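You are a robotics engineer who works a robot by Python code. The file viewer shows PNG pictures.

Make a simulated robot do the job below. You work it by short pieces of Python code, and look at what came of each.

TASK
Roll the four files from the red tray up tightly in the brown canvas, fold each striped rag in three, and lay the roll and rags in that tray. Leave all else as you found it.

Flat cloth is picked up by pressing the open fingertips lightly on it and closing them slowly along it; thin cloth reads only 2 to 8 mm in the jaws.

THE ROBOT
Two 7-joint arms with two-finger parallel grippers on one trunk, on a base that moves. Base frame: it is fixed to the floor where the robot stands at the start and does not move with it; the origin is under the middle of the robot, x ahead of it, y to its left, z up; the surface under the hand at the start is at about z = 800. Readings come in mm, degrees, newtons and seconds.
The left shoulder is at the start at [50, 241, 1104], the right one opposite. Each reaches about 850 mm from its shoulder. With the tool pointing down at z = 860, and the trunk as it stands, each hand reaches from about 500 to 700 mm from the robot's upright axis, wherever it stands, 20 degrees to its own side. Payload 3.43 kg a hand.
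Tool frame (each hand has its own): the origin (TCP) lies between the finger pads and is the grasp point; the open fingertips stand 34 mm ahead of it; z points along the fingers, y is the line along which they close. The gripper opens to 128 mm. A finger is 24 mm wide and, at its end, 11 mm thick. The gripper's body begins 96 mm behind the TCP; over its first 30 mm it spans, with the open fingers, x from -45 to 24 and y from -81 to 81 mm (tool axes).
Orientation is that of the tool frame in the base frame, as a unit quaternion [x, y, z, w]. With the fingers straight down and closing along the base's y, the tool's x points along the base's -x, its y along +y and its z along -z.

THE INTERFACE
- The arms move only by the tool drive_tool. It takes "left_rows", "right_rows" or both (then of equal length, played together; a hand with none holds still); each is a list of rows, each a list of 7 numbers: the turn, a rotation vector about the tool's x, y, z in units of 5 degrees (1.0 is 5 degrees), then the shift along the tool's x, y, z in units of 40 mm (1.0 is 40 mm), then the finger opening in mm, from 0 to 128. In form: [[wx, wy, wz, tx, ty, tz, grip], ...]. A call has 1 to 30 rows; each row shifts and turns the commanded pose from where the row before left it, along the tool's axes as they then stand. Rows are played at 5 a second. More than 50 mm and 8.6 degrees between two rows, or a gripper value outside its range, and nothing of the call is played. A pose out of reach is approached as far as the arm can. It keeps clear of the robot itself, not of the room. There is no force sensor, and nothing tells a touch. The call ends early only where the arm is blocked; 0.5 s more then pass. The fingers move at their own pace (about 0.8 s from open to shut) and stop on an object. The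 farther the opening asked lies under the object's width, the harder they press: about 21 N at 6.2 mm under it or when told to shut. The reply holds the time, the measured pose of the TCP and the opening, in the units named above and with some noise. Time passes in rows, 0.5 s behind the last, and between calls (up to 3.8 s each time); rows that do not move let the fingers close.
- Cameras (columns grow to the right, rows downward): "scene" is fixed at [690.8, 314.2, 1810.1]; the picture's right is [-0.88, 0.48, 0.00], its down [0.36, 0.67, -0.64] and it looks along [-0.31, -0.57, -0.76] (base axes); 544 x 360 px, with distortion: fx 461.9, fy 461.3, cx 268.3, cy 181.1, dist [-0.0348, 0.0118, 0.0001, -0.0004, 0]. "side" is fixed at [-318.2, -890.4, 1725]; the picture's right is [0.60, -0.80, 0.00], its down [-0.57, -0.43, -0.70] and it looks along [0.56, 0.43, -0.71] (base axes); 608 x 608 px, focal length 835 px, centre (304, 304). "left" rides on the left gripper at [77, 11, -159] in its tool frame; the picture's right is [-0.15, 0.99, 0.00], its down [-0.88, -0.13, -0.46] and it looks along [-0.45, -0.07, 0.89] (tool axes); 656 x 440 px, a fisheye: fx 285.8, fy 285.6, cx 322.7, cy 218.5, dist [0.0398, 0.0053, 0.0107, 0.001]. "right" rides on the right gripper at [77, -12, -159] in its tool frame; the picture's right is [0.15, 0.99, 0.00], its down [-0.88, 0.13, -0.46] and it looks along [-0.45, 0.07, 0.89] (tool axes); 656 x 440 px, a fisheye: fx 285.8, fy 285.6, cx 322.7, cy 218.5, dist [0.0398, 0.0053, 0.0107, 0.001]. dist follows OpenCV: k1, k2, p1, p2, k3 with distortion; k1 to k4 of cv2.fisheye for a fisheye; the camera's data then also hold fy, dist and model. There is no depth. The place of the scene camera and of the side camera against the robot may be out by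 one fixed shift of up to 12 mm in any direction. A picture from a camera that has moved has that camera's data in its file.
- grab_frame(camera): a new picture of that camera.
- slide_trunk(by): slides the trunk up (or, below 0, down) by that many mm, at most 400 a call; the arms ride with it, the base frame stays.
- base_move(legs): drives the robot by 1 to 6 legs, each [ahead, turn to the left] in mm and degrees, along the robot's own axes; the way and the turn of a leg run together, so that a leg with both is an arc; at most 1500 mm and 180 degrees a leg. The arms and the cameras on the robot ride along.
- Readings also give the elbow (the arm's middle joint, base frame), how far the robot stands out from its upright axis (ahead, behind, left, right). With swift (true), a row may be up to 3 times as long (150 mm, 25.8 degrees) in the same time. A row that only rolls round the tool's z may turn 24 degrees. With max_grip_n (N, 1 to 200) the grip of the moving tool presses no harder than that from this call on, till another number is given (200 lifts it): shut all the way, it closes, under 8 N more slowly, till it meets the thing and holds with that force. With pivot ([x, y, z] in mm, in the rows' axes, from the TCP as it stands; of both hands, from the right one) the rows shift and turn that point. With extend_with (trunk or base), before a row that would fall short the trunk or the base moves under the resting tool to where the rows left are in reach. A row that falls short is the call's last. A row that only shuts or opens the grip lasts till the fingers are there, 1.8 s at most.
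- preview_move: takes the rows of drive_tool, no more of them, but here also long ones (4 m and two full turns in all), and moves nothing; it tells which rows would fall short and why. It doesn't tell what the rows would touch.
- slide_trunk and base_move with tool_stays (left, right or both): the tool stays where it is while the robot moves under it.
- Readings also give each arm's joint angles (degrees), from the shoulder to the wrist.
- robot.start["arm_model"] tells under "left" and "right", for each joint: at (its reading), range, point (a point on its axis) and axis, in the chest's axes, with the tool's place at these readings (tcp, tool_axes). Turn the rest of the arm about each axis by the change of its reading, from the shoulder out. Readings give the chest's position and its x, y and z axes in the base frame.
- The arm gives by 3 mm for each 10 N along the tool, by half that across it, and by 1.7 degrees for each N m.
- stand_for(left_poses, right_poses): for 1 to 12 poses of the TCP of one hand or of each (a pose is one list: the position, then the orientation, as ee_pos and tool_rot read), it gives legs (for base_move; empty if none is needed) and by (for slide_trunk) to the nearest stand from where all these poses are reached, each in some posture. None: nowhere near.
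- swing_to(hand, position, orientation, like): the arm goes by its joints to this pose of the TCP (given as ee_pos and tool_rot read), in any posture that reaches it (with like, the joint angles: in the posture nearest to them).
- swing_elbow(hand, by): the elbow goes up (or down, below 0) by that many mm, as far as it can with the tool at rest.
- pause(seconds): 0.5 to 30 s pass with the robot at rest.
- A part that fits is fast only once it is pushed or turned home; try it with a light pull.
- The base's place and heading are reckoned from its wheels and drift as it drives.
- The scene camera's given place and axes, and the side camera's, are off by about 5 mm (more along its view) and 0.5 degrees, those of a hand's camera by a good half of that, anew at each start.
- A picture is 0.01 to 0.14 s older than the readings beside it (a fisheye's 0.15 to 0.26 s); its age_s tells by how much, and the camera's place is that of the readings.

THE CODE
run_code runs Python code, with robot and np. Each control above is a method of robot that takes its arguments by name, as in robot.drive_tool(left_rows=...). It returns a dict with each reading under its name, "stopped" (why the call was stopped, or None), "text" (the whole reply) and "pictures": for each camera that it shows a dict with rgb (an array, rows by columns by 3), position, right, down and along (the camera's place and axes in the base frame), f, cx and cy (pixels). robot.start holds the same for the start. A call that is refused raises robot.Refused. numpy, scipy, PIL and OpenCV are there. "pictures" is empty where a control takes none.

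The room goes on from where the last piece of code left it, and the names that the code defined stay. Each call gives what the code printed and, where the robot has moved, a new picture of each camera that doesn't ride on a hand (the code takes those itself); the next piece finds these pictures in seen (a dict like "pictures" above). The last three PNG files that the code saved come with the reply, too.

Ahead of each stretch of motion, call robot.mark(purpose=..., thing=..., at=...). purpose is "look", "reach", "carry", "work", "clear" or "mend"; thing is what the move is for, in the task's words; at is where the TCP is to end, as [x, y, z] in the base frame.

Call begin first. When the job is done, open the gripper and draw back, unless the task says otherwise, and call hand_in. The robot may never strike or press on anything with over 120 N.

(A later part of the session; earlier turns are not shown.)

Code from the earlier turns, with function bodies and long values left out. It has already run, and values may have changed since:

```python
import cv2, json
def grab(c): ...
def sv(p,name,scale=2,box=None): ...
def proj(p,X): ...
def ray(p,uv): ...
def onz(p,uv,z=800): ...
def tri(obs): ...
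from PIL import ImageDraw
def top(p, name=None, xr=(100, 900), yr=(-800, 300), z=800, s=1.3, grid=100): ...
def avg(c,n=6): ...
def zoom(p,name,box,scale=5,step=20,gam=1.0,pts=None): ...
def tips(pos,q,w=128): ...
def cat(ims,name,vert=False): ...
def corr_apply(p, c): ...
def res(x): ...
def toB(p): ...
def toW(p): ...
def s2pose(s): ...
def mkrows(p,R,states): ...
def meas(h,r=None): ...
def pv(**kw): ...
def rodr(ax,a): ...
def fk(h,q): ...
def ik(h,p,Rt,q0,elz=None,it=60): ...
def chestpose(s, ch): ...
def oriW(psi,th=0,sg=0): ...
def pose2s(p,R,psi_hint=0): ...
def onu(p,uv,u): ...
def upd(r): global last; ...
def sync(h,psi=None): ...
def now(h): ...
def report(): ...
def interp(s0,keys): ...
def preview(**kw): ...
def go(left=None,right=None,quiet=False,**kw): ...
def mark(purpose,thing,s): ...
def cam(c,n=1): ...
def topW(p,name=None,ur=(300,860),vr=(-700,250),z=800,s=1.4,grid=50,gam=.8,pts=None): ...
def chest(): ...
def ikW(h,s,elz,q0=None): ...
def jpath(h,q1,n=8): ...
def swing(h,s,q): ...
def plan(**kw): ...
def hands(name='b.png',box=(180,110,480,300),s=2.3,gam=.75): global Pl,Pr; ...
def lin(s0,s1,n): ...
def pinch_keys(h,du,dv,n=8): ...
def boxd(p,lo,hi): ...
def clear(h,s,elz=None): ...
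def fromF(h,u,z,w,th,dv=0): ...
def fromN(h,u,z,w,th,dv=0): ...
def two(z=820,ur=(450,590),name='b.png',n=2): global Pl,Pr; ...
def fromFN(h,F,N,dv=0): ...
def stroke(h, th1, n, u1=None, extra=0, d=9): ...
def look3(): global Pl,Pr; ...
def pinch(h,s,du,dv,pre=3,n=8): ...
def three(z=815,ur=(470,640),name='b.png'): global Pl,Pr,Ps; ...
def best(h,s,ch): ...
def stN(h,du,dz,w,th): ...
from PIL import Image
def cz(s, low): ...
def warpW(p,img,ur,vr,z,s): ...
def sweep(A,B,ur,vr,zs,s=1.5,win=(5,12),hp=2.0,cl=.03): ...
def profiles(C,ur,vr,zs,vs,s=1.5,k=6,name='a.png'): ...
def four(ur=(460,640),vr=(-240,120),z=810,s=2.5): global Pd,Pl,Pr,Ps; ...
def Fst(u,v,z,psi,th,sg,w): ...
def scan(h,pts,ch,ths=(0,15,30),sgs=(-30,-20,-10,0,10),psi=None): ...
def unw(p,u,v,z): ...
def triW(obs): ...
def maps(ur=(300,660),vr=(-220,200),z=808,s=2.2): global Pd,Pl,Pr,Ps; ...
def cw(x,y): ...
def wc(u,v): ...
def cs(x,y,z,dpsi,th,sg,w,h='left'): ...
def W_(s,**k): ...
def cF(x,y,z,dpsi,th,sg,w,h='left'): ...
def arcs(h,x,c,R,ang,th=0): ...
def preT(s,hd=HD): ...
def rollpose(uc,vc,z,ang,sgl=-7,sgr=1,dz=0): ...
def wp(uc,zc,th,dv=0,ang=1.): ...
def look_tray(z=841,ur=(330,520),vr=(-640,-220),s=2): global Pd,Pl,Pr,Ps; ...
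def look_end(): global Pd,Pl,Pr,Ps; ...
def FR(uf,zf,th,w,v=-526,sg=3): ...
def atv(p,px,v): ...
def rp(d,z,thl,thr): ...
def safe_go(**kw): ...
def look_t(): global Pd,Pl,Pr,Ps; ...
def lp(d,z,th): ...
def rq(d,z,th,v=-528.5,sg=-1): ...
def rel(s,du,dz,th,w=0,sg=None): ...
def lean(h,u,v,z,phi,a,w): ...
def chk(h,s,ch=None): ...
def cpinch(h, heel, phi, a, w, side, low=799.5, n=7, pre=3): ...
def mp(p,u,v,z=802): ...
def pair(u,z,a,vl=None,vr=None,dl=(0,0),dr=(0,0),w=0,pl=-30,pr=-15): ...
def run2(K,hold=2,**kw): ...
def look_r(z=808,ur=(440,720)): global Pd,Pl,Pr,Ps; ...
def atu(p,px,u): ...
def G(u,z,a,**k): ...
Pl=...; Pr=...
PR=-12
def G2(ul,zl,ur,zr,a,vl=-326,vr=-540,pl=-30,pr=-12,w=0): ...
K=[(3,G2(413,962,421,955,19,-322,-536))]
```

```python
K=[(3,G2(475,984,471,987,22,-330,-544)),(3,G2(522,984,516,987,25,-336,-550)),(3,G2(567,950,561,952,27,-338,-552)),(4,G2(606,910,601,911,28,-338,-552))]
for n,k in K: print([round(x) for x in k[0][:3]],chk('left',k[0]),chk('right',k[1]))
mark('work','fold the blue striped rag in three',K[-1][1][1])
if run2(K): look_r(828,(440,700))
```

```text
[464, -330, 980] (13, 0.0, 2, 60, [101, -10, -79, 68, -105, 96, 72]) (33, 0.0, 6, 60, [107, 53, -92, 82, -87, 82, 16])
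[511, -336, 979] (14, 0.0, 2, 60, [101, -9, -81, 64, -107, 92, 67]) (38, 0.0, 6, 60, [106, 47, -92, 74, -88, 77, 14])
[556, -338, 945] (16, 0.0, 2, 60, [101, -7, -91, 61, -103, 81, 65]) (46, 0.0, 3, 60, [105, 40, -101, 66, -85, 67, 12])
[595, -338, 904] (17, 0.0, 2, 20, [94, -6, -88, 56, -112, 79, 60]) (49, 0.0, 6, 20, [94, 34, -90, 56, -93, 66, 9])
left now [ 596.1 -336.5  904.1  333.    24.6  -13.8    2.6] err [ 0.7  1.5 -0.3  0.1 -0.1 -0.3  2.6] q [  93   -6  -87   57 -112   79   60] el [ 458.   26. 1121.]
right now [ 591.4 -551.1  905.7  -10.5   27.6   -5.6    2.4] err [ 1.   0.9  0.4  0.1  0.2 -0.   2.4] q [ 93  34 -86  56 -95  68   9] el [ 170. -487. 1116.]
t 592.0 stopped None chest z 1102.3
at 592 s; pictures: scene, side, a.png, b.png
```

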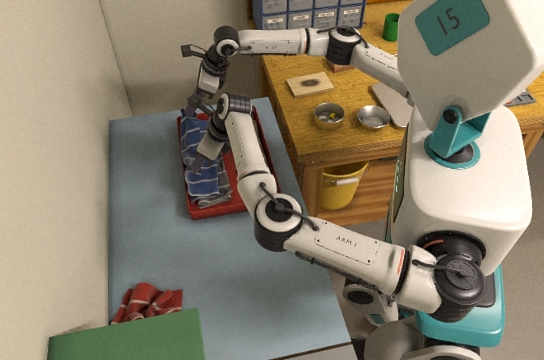

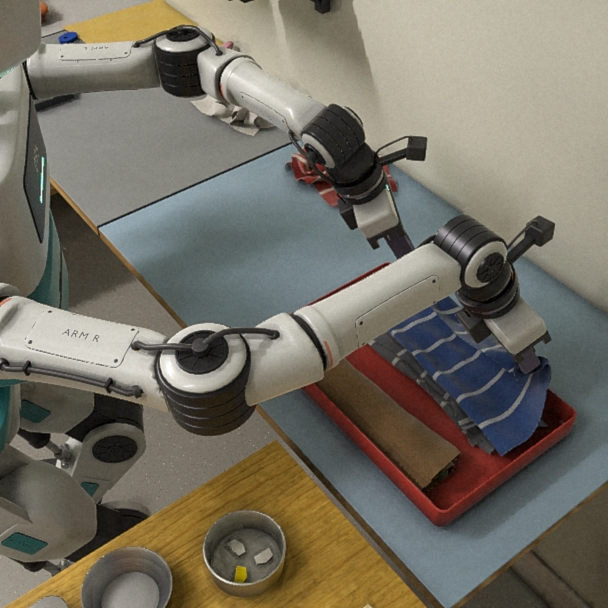

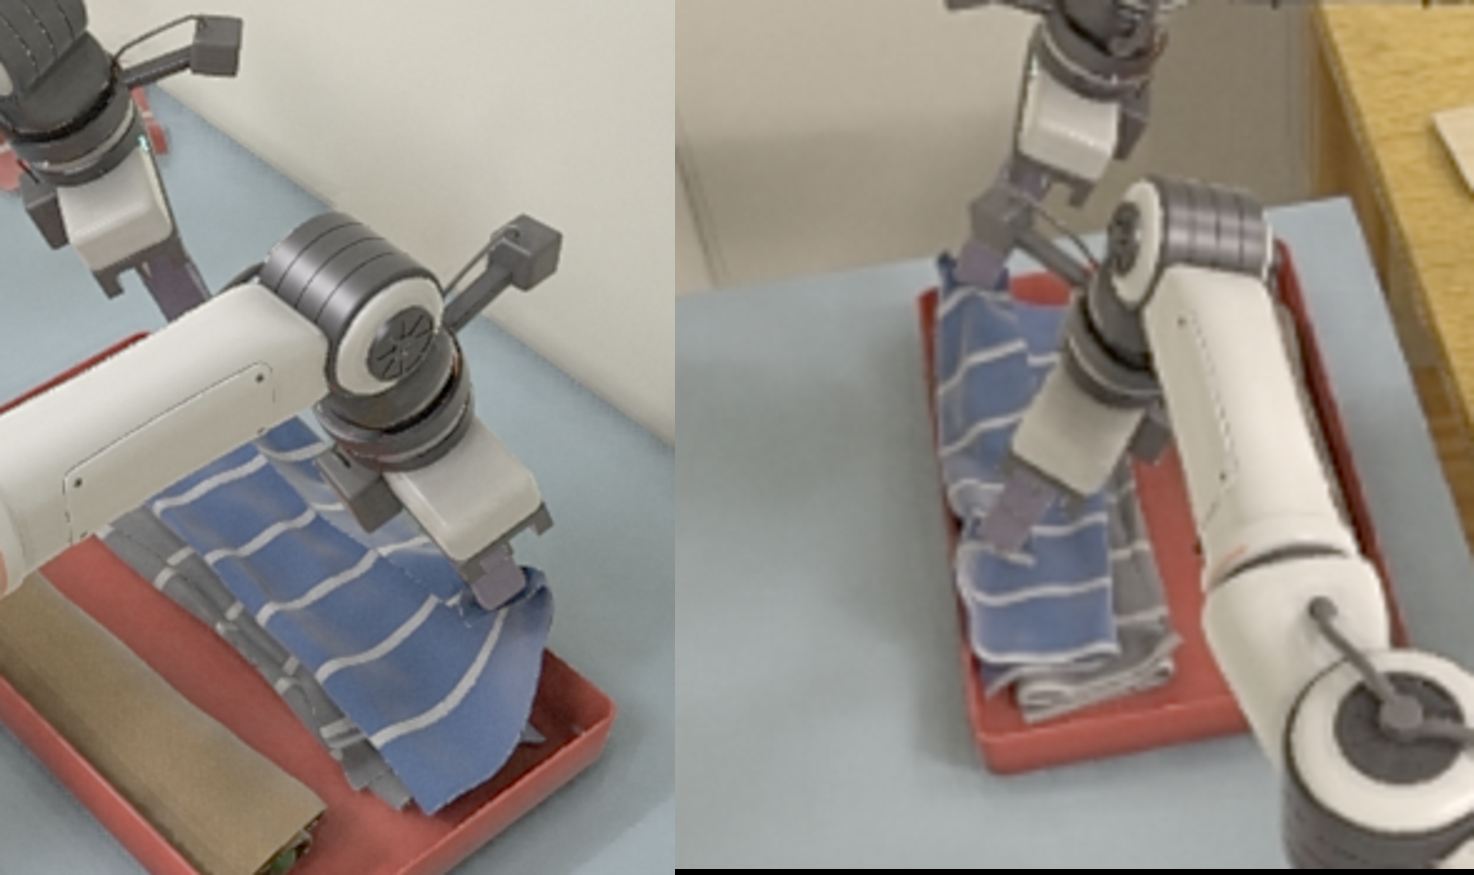

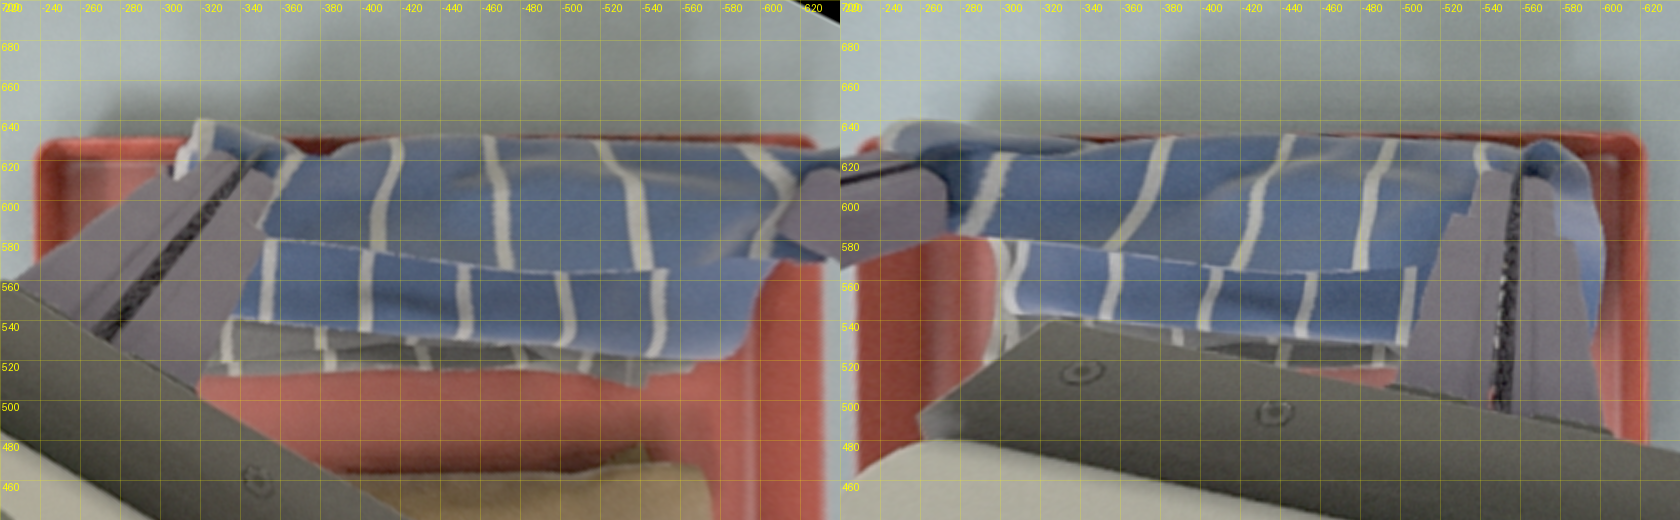

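```python
def sideW(p,v,ur=(470,660),zr=(795,930),s=5,gam=.6,grid=20):
    Wd=int((ur[1]-ur[0])*s);H=int((zr[1]-zr[0])*s)
    U,Z=np.meshgrid(ur[0]+np.arange(Wd)/s,zr[1]-np.arange(H)/s)
    X=toB(np.stack([U,np.full_like(U,v),Z],-1).reshape(-1,3)).reshape(H,Wd,3)
    uv=proj(p,X).astype(np.float32)
    a=255*(np.clip(np.asarray(p['rgb'],float),0,255)/255)**gam
    im=Image.fromarray(cv2.remap(a.astype(np.uint8),uv[...,0],uv[...,1],cv2.INTER_CUBIC));d=ImageDraw.Draw(im,'RGBA')
    for x in range(int(np.ceil(ur[0]/grid)*grid),int(ur[1])+1,grid):
        d.line([((x-ur[0])*s,0),((x-ur[0])*s,H)],fill=(255,255,0,55));d.text(((x-ur[0])*s+2,2),str(x),fill=(255,255,0,255))
    for z in range(int(np.ceil(zr[0]/grid)*grid),int(zr[1])+1,grid):
        d.line([(0,(zr[1]-z)*s),(Wd,(zr[1]-z)*s)],fill=(255,255,0,55));d.text((2,(zr[1]-z)*s+1),str(z),fill=(255,255,0,255))
    return im
Pd=cam('side',16);Ps=cam('scene',16)
cat([sideW(Ps,-303,zr=(780,930)),sideW(Pd,-594,zr=(780,930))],'a.png')
cat([zoom(Ps,None,(175,140,245,220),11,0,.6),zoom(Pd,None,(450,340,570,470),7,0,.6)],'b.png')
cat([zoom(Pl,None,(130,40,560,330),2,0,.6),zoom(Pr,None,(60,40,490,330),2,0,.6)],'c.png')
```

```text
at 592 s; pictures: a.png, b.png, c.png
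```

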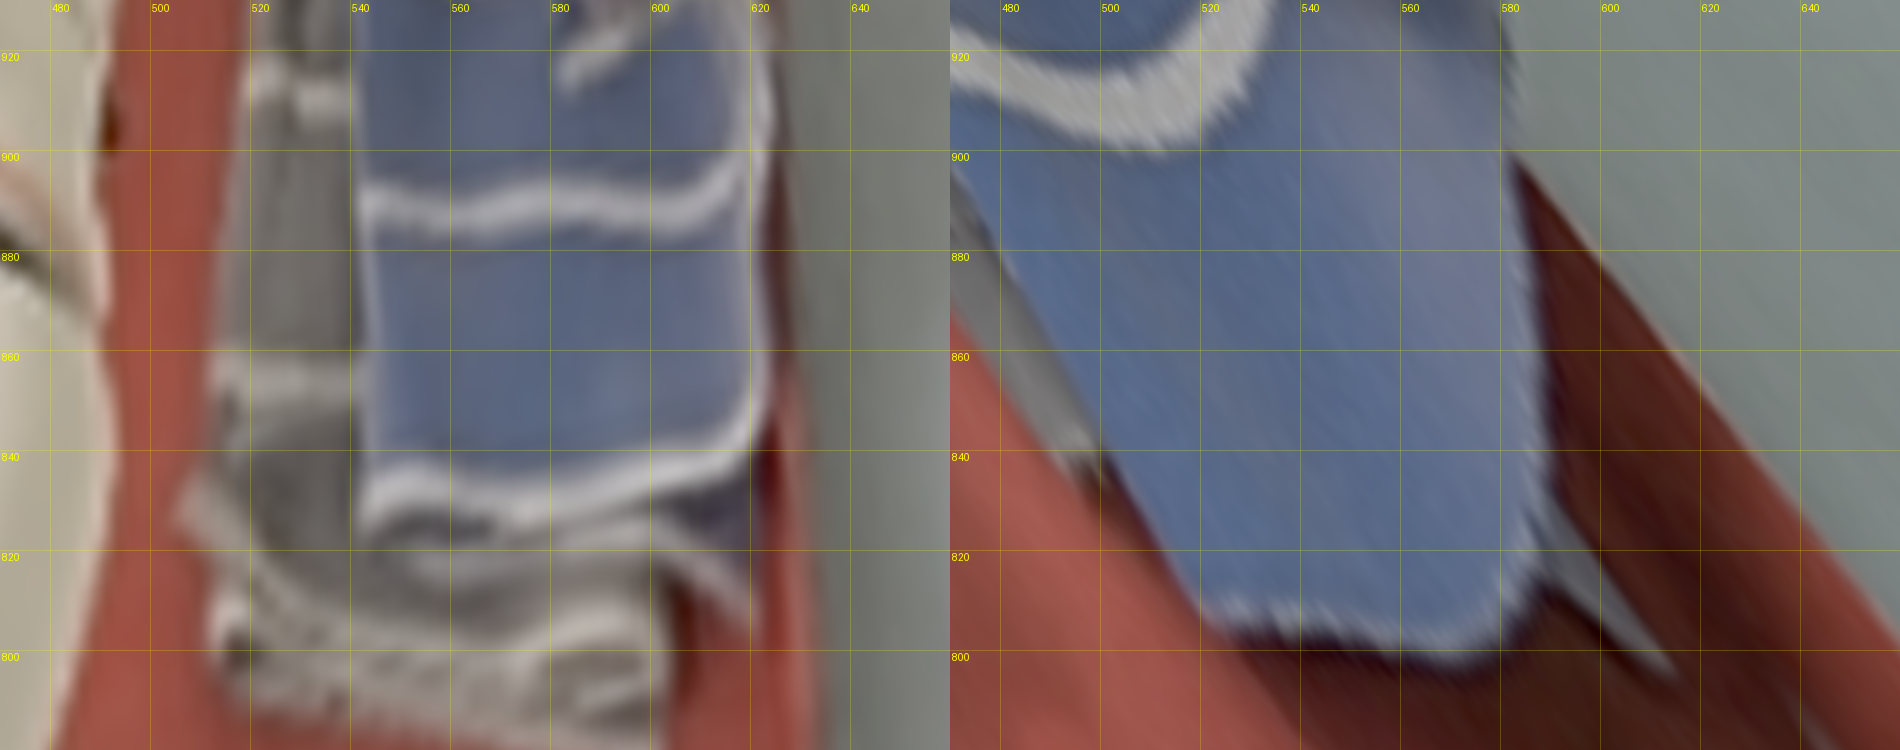

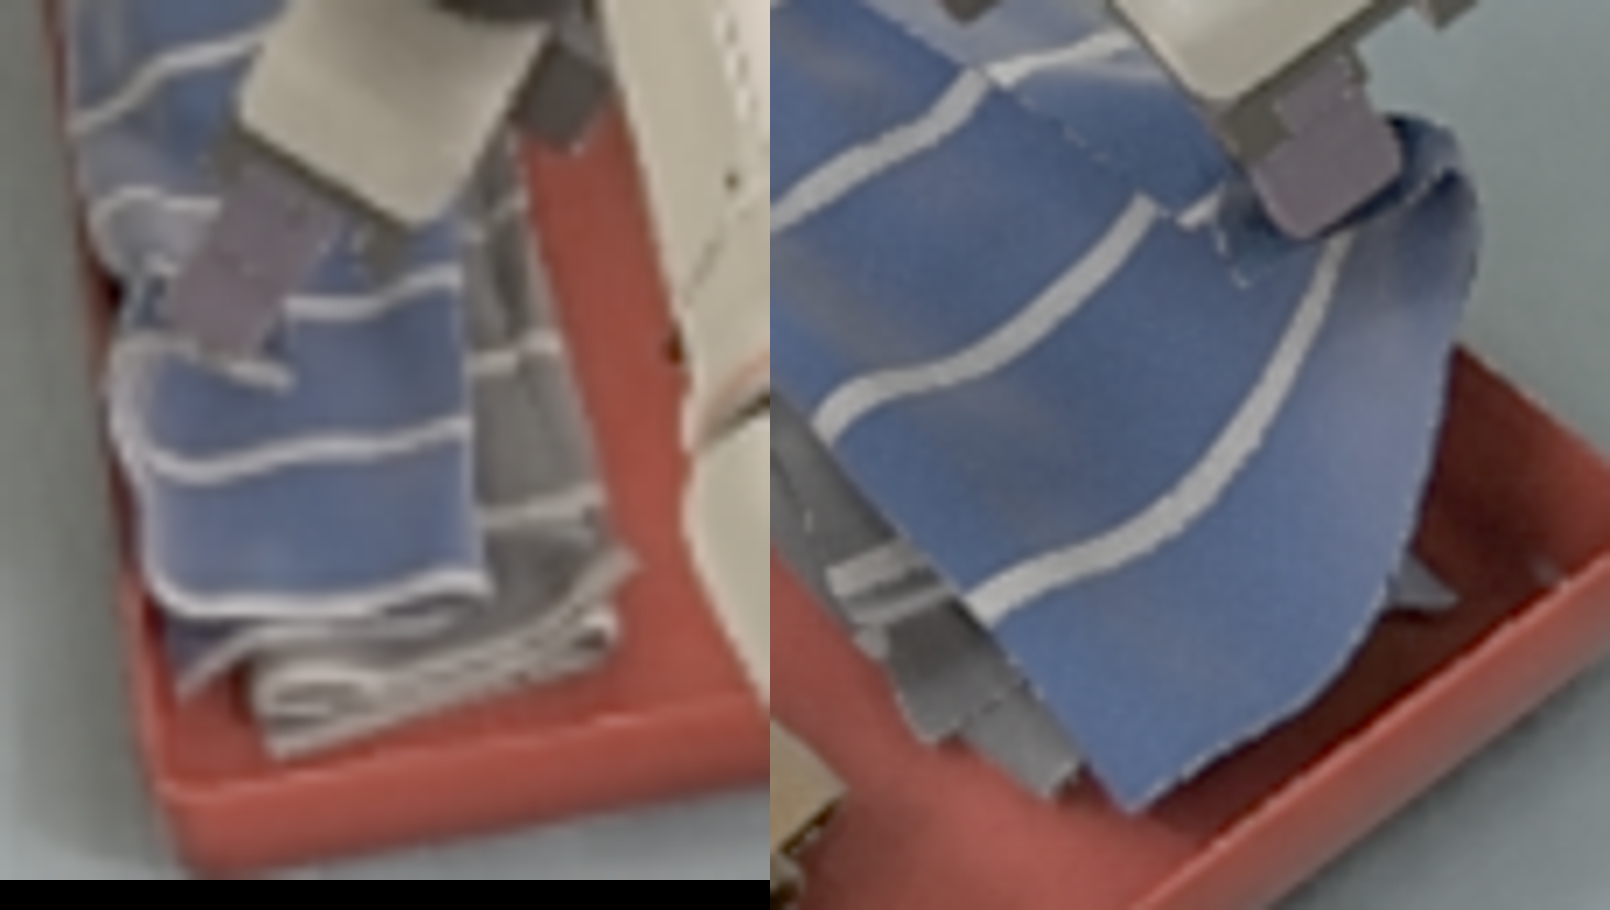

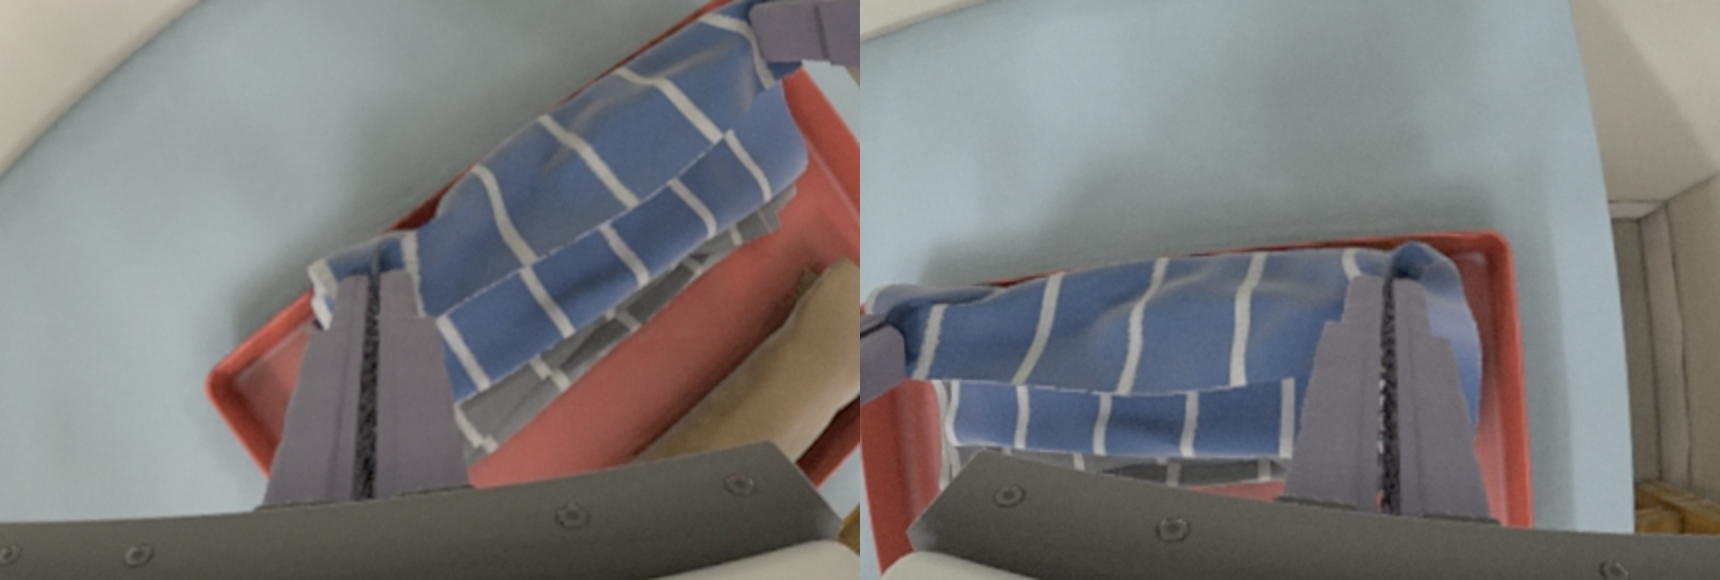

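```python
K=[(3,G2(565,950,559,953,27,-337,-551)),(3,G2(522,978,514,983,25,-335,-549)),(3,G2(475,955,465,962,22,-333,-547)),(1,G2(475,955,465,962,22,-333,-547)),(3,G2(520,968,510,975,25,-335,-549)),(3,G2(563,937,553,943,27,-337,-551)),(3,G2(600,903,592,905,28,-337,-551))]
for n,k in K: print([round(x) for x in k[0][:3]],chk('left',k[0])[:3],chk('right',k[1])[:3])
mark('work','fold the blue striped rag in three',K[-1][1][1])
if run2(K):
    look_r(828,(440,700))
    Ps=cam('scene',12);Pd=cam('side',12)
    cat([sideW(Ps,-303,zr=(780,930)),zoom(Pd,None,(450,340,570,470),5.7,0,.6)],'c.png')
```

```text
[554, -337, 945] (16, 0.0, 2) (47, 0.0, 3)
[511, -335, 973] (15, 0.0, 2) (38, 0.0, 6)
[464, -333, 951] (13, 0.0, 2) (38, 0.0, 6)
[464, -333, 951] (13, 0.0, 2) (38, 0.0, 6)
[509, -335, 963] (15, 0.0, 2) (40, 0.0, 6)
[552, -337, 932] (17, 0.0, 2) (44, 0.0, 3)
[589, -337, 897] (17, 0.0, 2) (50, 0.0, 6)
left now [ 589.5 -335.   897.8  333.3   24.7  -13.7    2.6] err [ 0.1  2.   0.4  0.3 -0.1 -0.1  2.6] q [  93   -5  -88   59 -113   79   62] el [ 460.   28. 1119.]
right now [ 581.9 -550.6  899.8  -10.7   27.5   -5.6    2.4] err [ 0.5  0.4  0.4 -0.1  0.   0.   2.4] q [ 92  36 -87  60 -96  67  11] el [ 160. -494. 1113.]
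t 596.3 stopped None chest z 1102.2
at 596 s; pictures: scene, side, a.png, b.png, c.png
```

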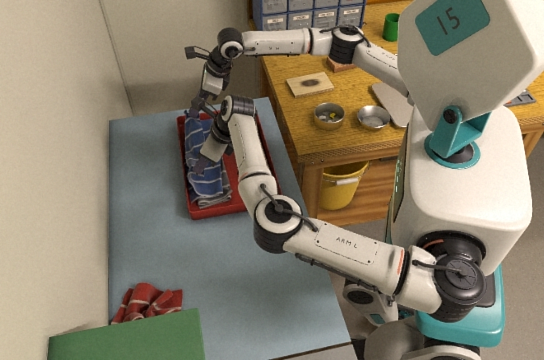

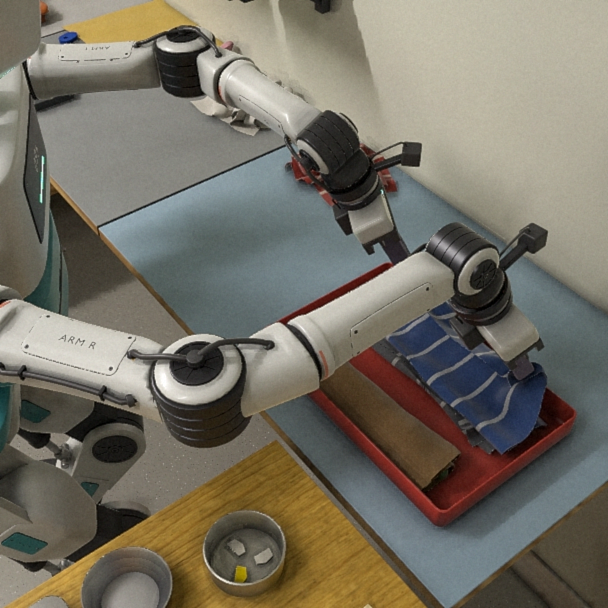

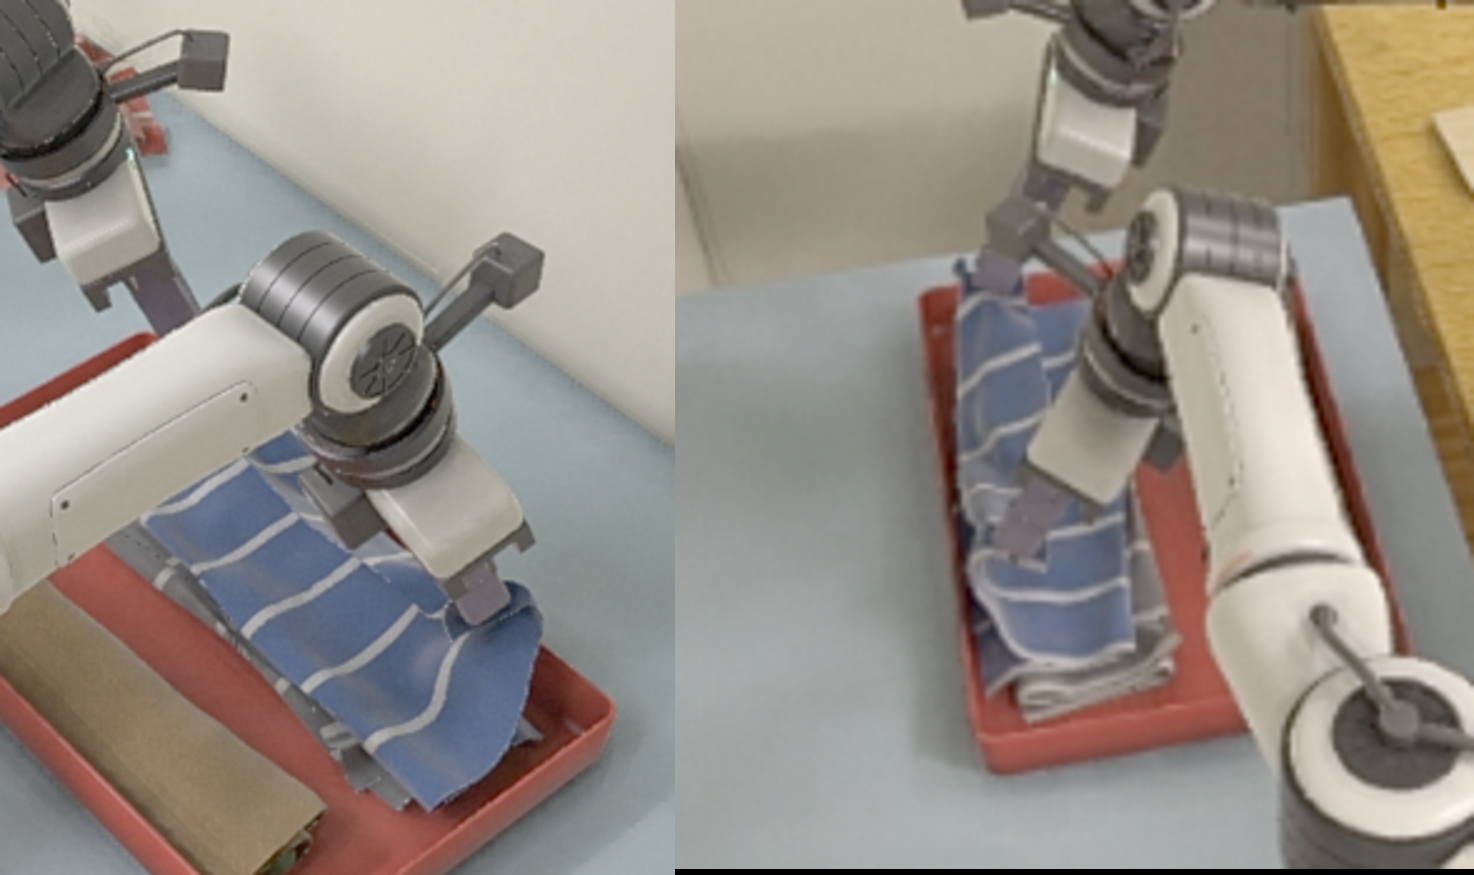

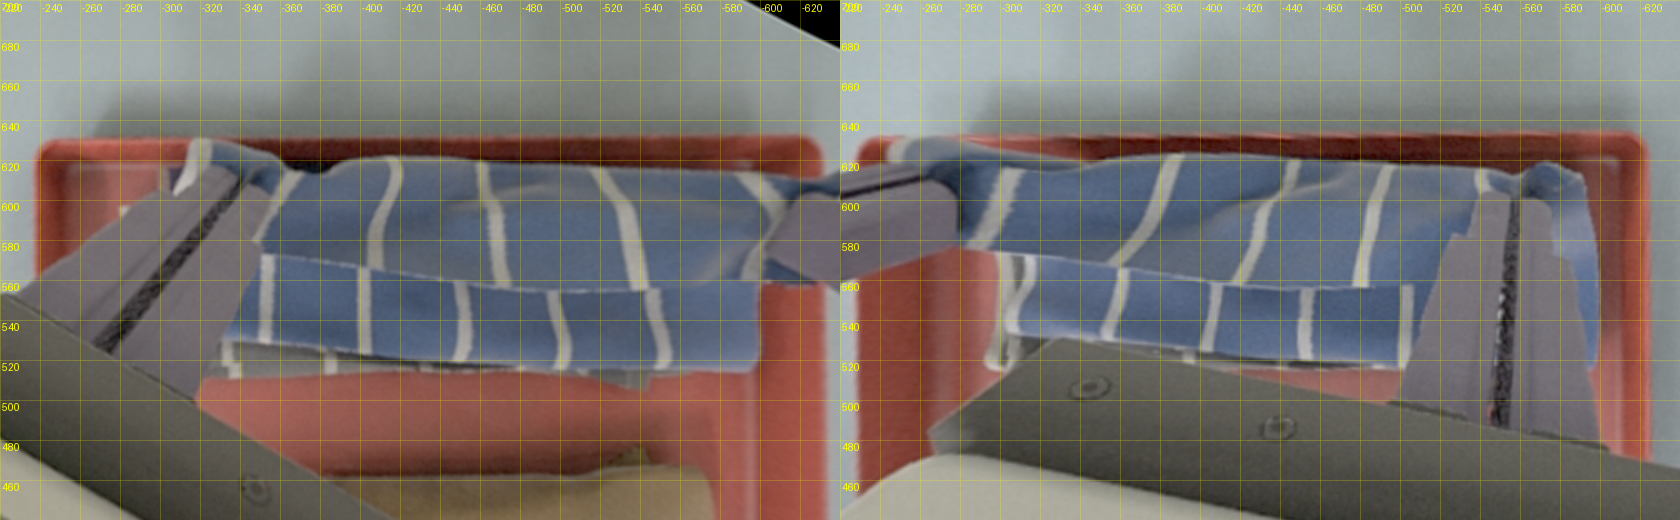

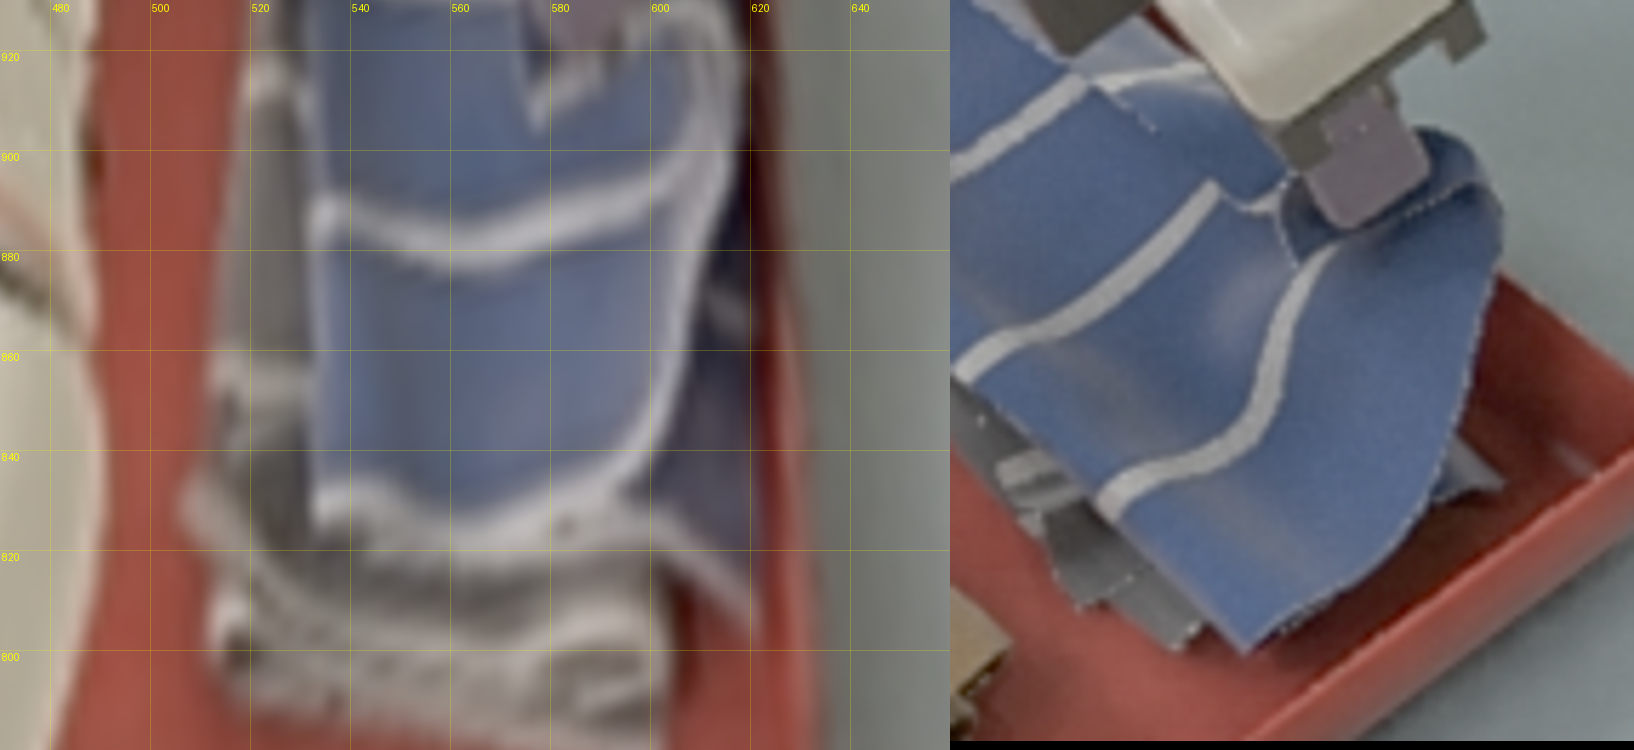

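```python
K=[(2,G2(607,882,596,885,24,-337,-551)),(2,G2(594,862,578,865,18,-337,-551)),(3,G2(573,851,555,852,13,-337,-551))]
for n,k in K: print([round(x) for x in k[0][:3]],chk('left',k[0])[:3],chk('right',k[1])[:3])
mark('work','fold the blue striped rag in three',K[-1][1][1])
if run2(K):
    look_r(835,(440,700))
    Ps=cam('scene',12);Pd=cam('side',12)
    cat([sideW(Ps,-303,zr=(780,930)),zoom(Pd,None,(450,340,570,470),5.7,0,.6)],'c.png')
```

```text
[596, -337, 877] (15, 0.0, 2) (49, 0.0, 6)
[583, -337, 858] (10, 0.0, 2) (44, 0.0, 4)
[561, -337, 848] (6, 0.0, 2) (41, 0.0, 6)
left now [ 561.8 -335.4  848.4  330.8   11.3   -6.4    2.6] err [ 0.5  1.6  0.1  0.1 -0.   0.   2.6] q [  89  -16  -85   35 -104   84   47] el [ 422.  -17. 1101.]
right now [ 543.8 -550.4  850.1  -11.4   12.9   -2.8    2.4] err [ 0.5  0.6  0.8  0.3  0.2 -0.2  2.4] q [ 90  29 -88  46 -92  78   3] el [ 190. -473. 1105.]
t 598.2 stopped None chest z 1102.2
at 598 s; pictures: scene, side, a.png, b.png, c.png
```

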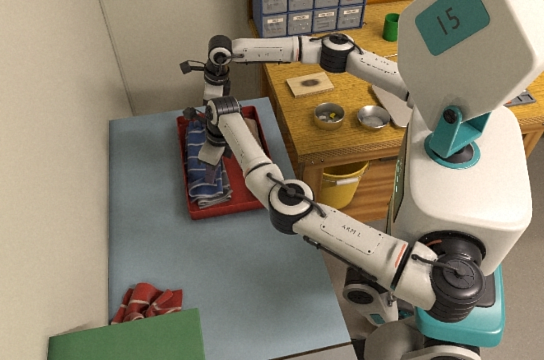

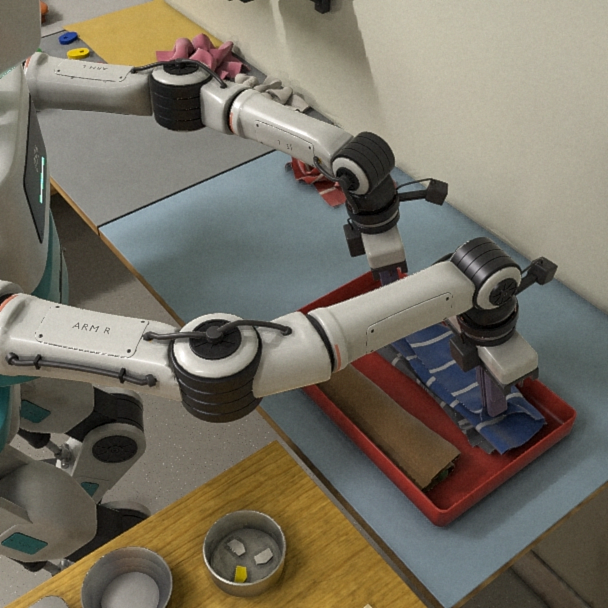

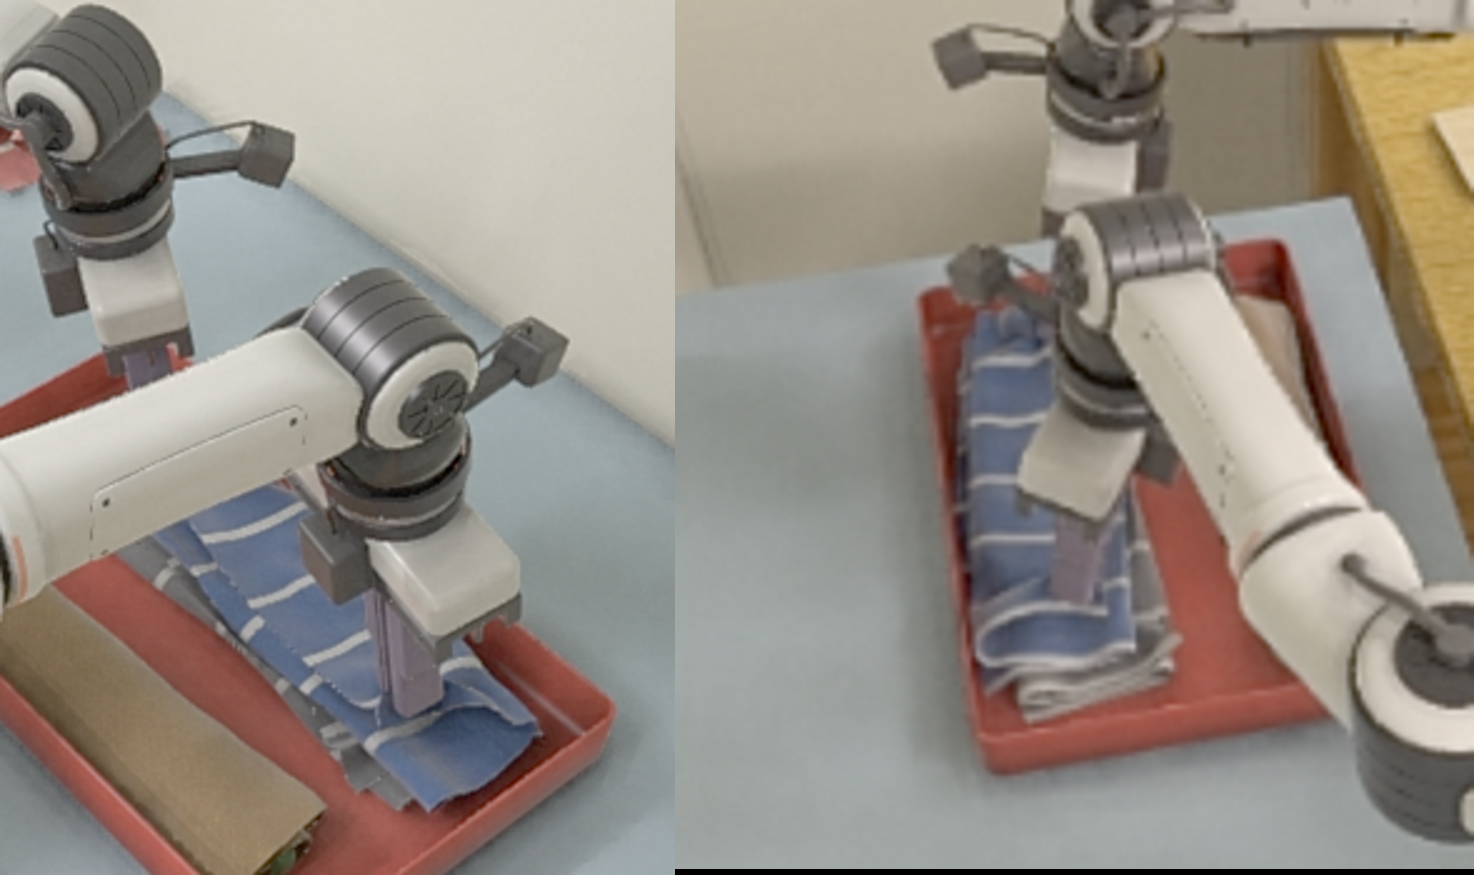

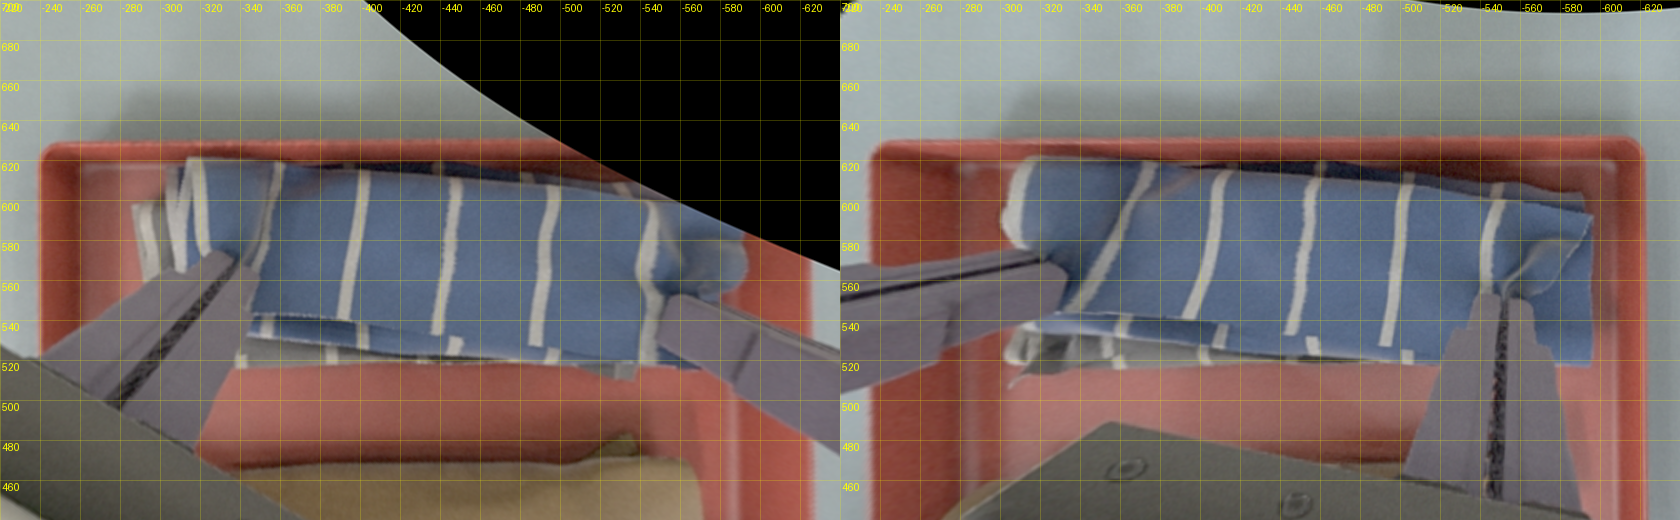

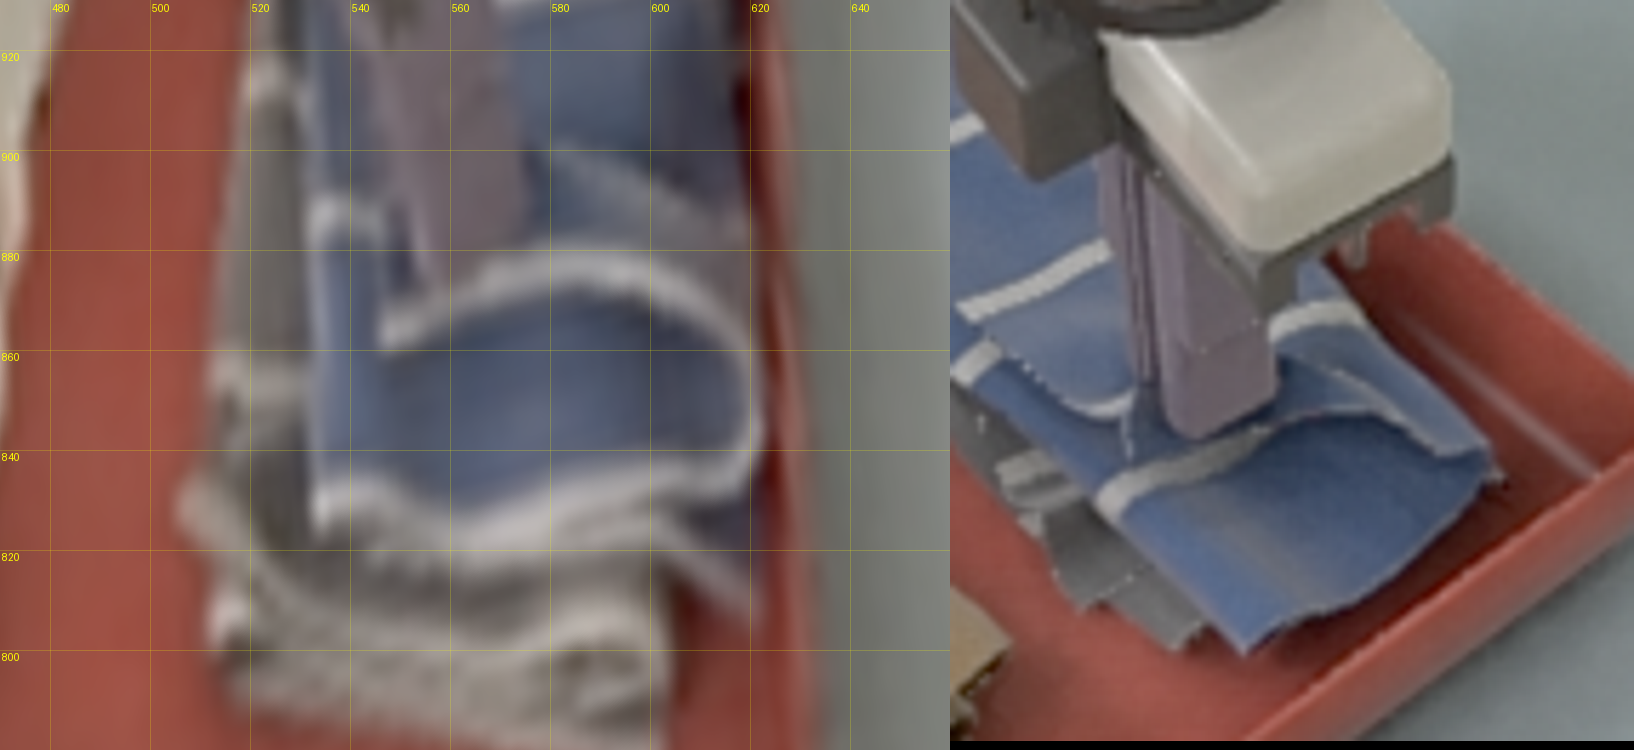

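```python
A=G2(564,842,549,843,14,-343,-557);B=G2(562,822,548,821,14,-343,-557)
L0,R0=B
L1=W_(L0,du=-1,dv=16,w=40);R1=W_(R0,du=1,dv=-18,w=40)
L2=W_(L1,dz=26,dv=2,w=42);R2=W_(R1,dz=26,dv=0,w=42)
L3=lean('left',555,-295,910,-28,17,40);R3=lean('right',550,-545,910,-8,15,40)
print([chk('left',s)[:3] for s in(A[0],L0,L1,L3)],[chk('right',s)[:3] for s in(A[1],R0,R1,R3)])
mark('work','fold the blue striped rag in three',R1)
if safe_go(left=[(2,A[0]),(2,L0),(1,[]),(5,L1),(1,[])],right=[(2,A[1]),(2,R0),(1,[]),(5,R1),(1,[])]):
    mark('clear','blue striped rag',R3)
    if safe_go(left=[(2,L2),(2,L3),(2,[])],right=[(2,R2),(2,R3),(2,[])]):
        look_r(830,(440,700))
        Ps=cam('scene',12);Pd=cam('side',12)
        cat([sideW(Ps,-303,zr=(780,930)),zoom(Pd,None,(450,340,570,470),5.7,0,.6)],'c.png')
```

```text
[(6, 0.0, 2), (7, 0.0, 2), (12, 0.0, 2), (20, 0.0, 2)] [(44, 0.0, 6), (39, 0.0, 6), (39, 0.0, 6), (39, 0.0, 3)]
left now [ 550.5 -325.4  819.3  330.8   12.2   -6.8   39.6] err [ 1.1  1.6  0.2  0.1  0.   0.2 -0.4] q [  86  -11  -88   47 -106   82   54] el [ 439.    2. 1084.]
right now [ 538.1 -574.7  818.3  -11.6   13.7   -2.9   39.6] err [ 0.7  0.3  0.2  0.  -0.  -0.1 -0.4] q [ 87  30 -88  43 -92  74  -1] el [ 186. -475. 1089.]
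t 600.8 stopped None chest z 1102.2
left now [ 555.3 -293.5  910.1  332.9   15.1   -7.8   39.6] err [ 0.3  1.5  0.1 -0.2 -0.   0.1 -0.4] q [  95   -2  -84   62 -104   90   61] el [ 467.   40. 1129.]
right now [ 550.5 -544.4  910.7   -7.6   14.8   -2.3   39.6] err [ 0.5  0.6  0.7  0.2 -0.1 -0.2 -0.4] q [ 96  29 -86  46 -91  83  -1] el [ 190. -471. 1131.]
t 602.5 stopped None chest z 1102.2
at 603 s; pictures: scene, side, a.png, b.png, c.png
```

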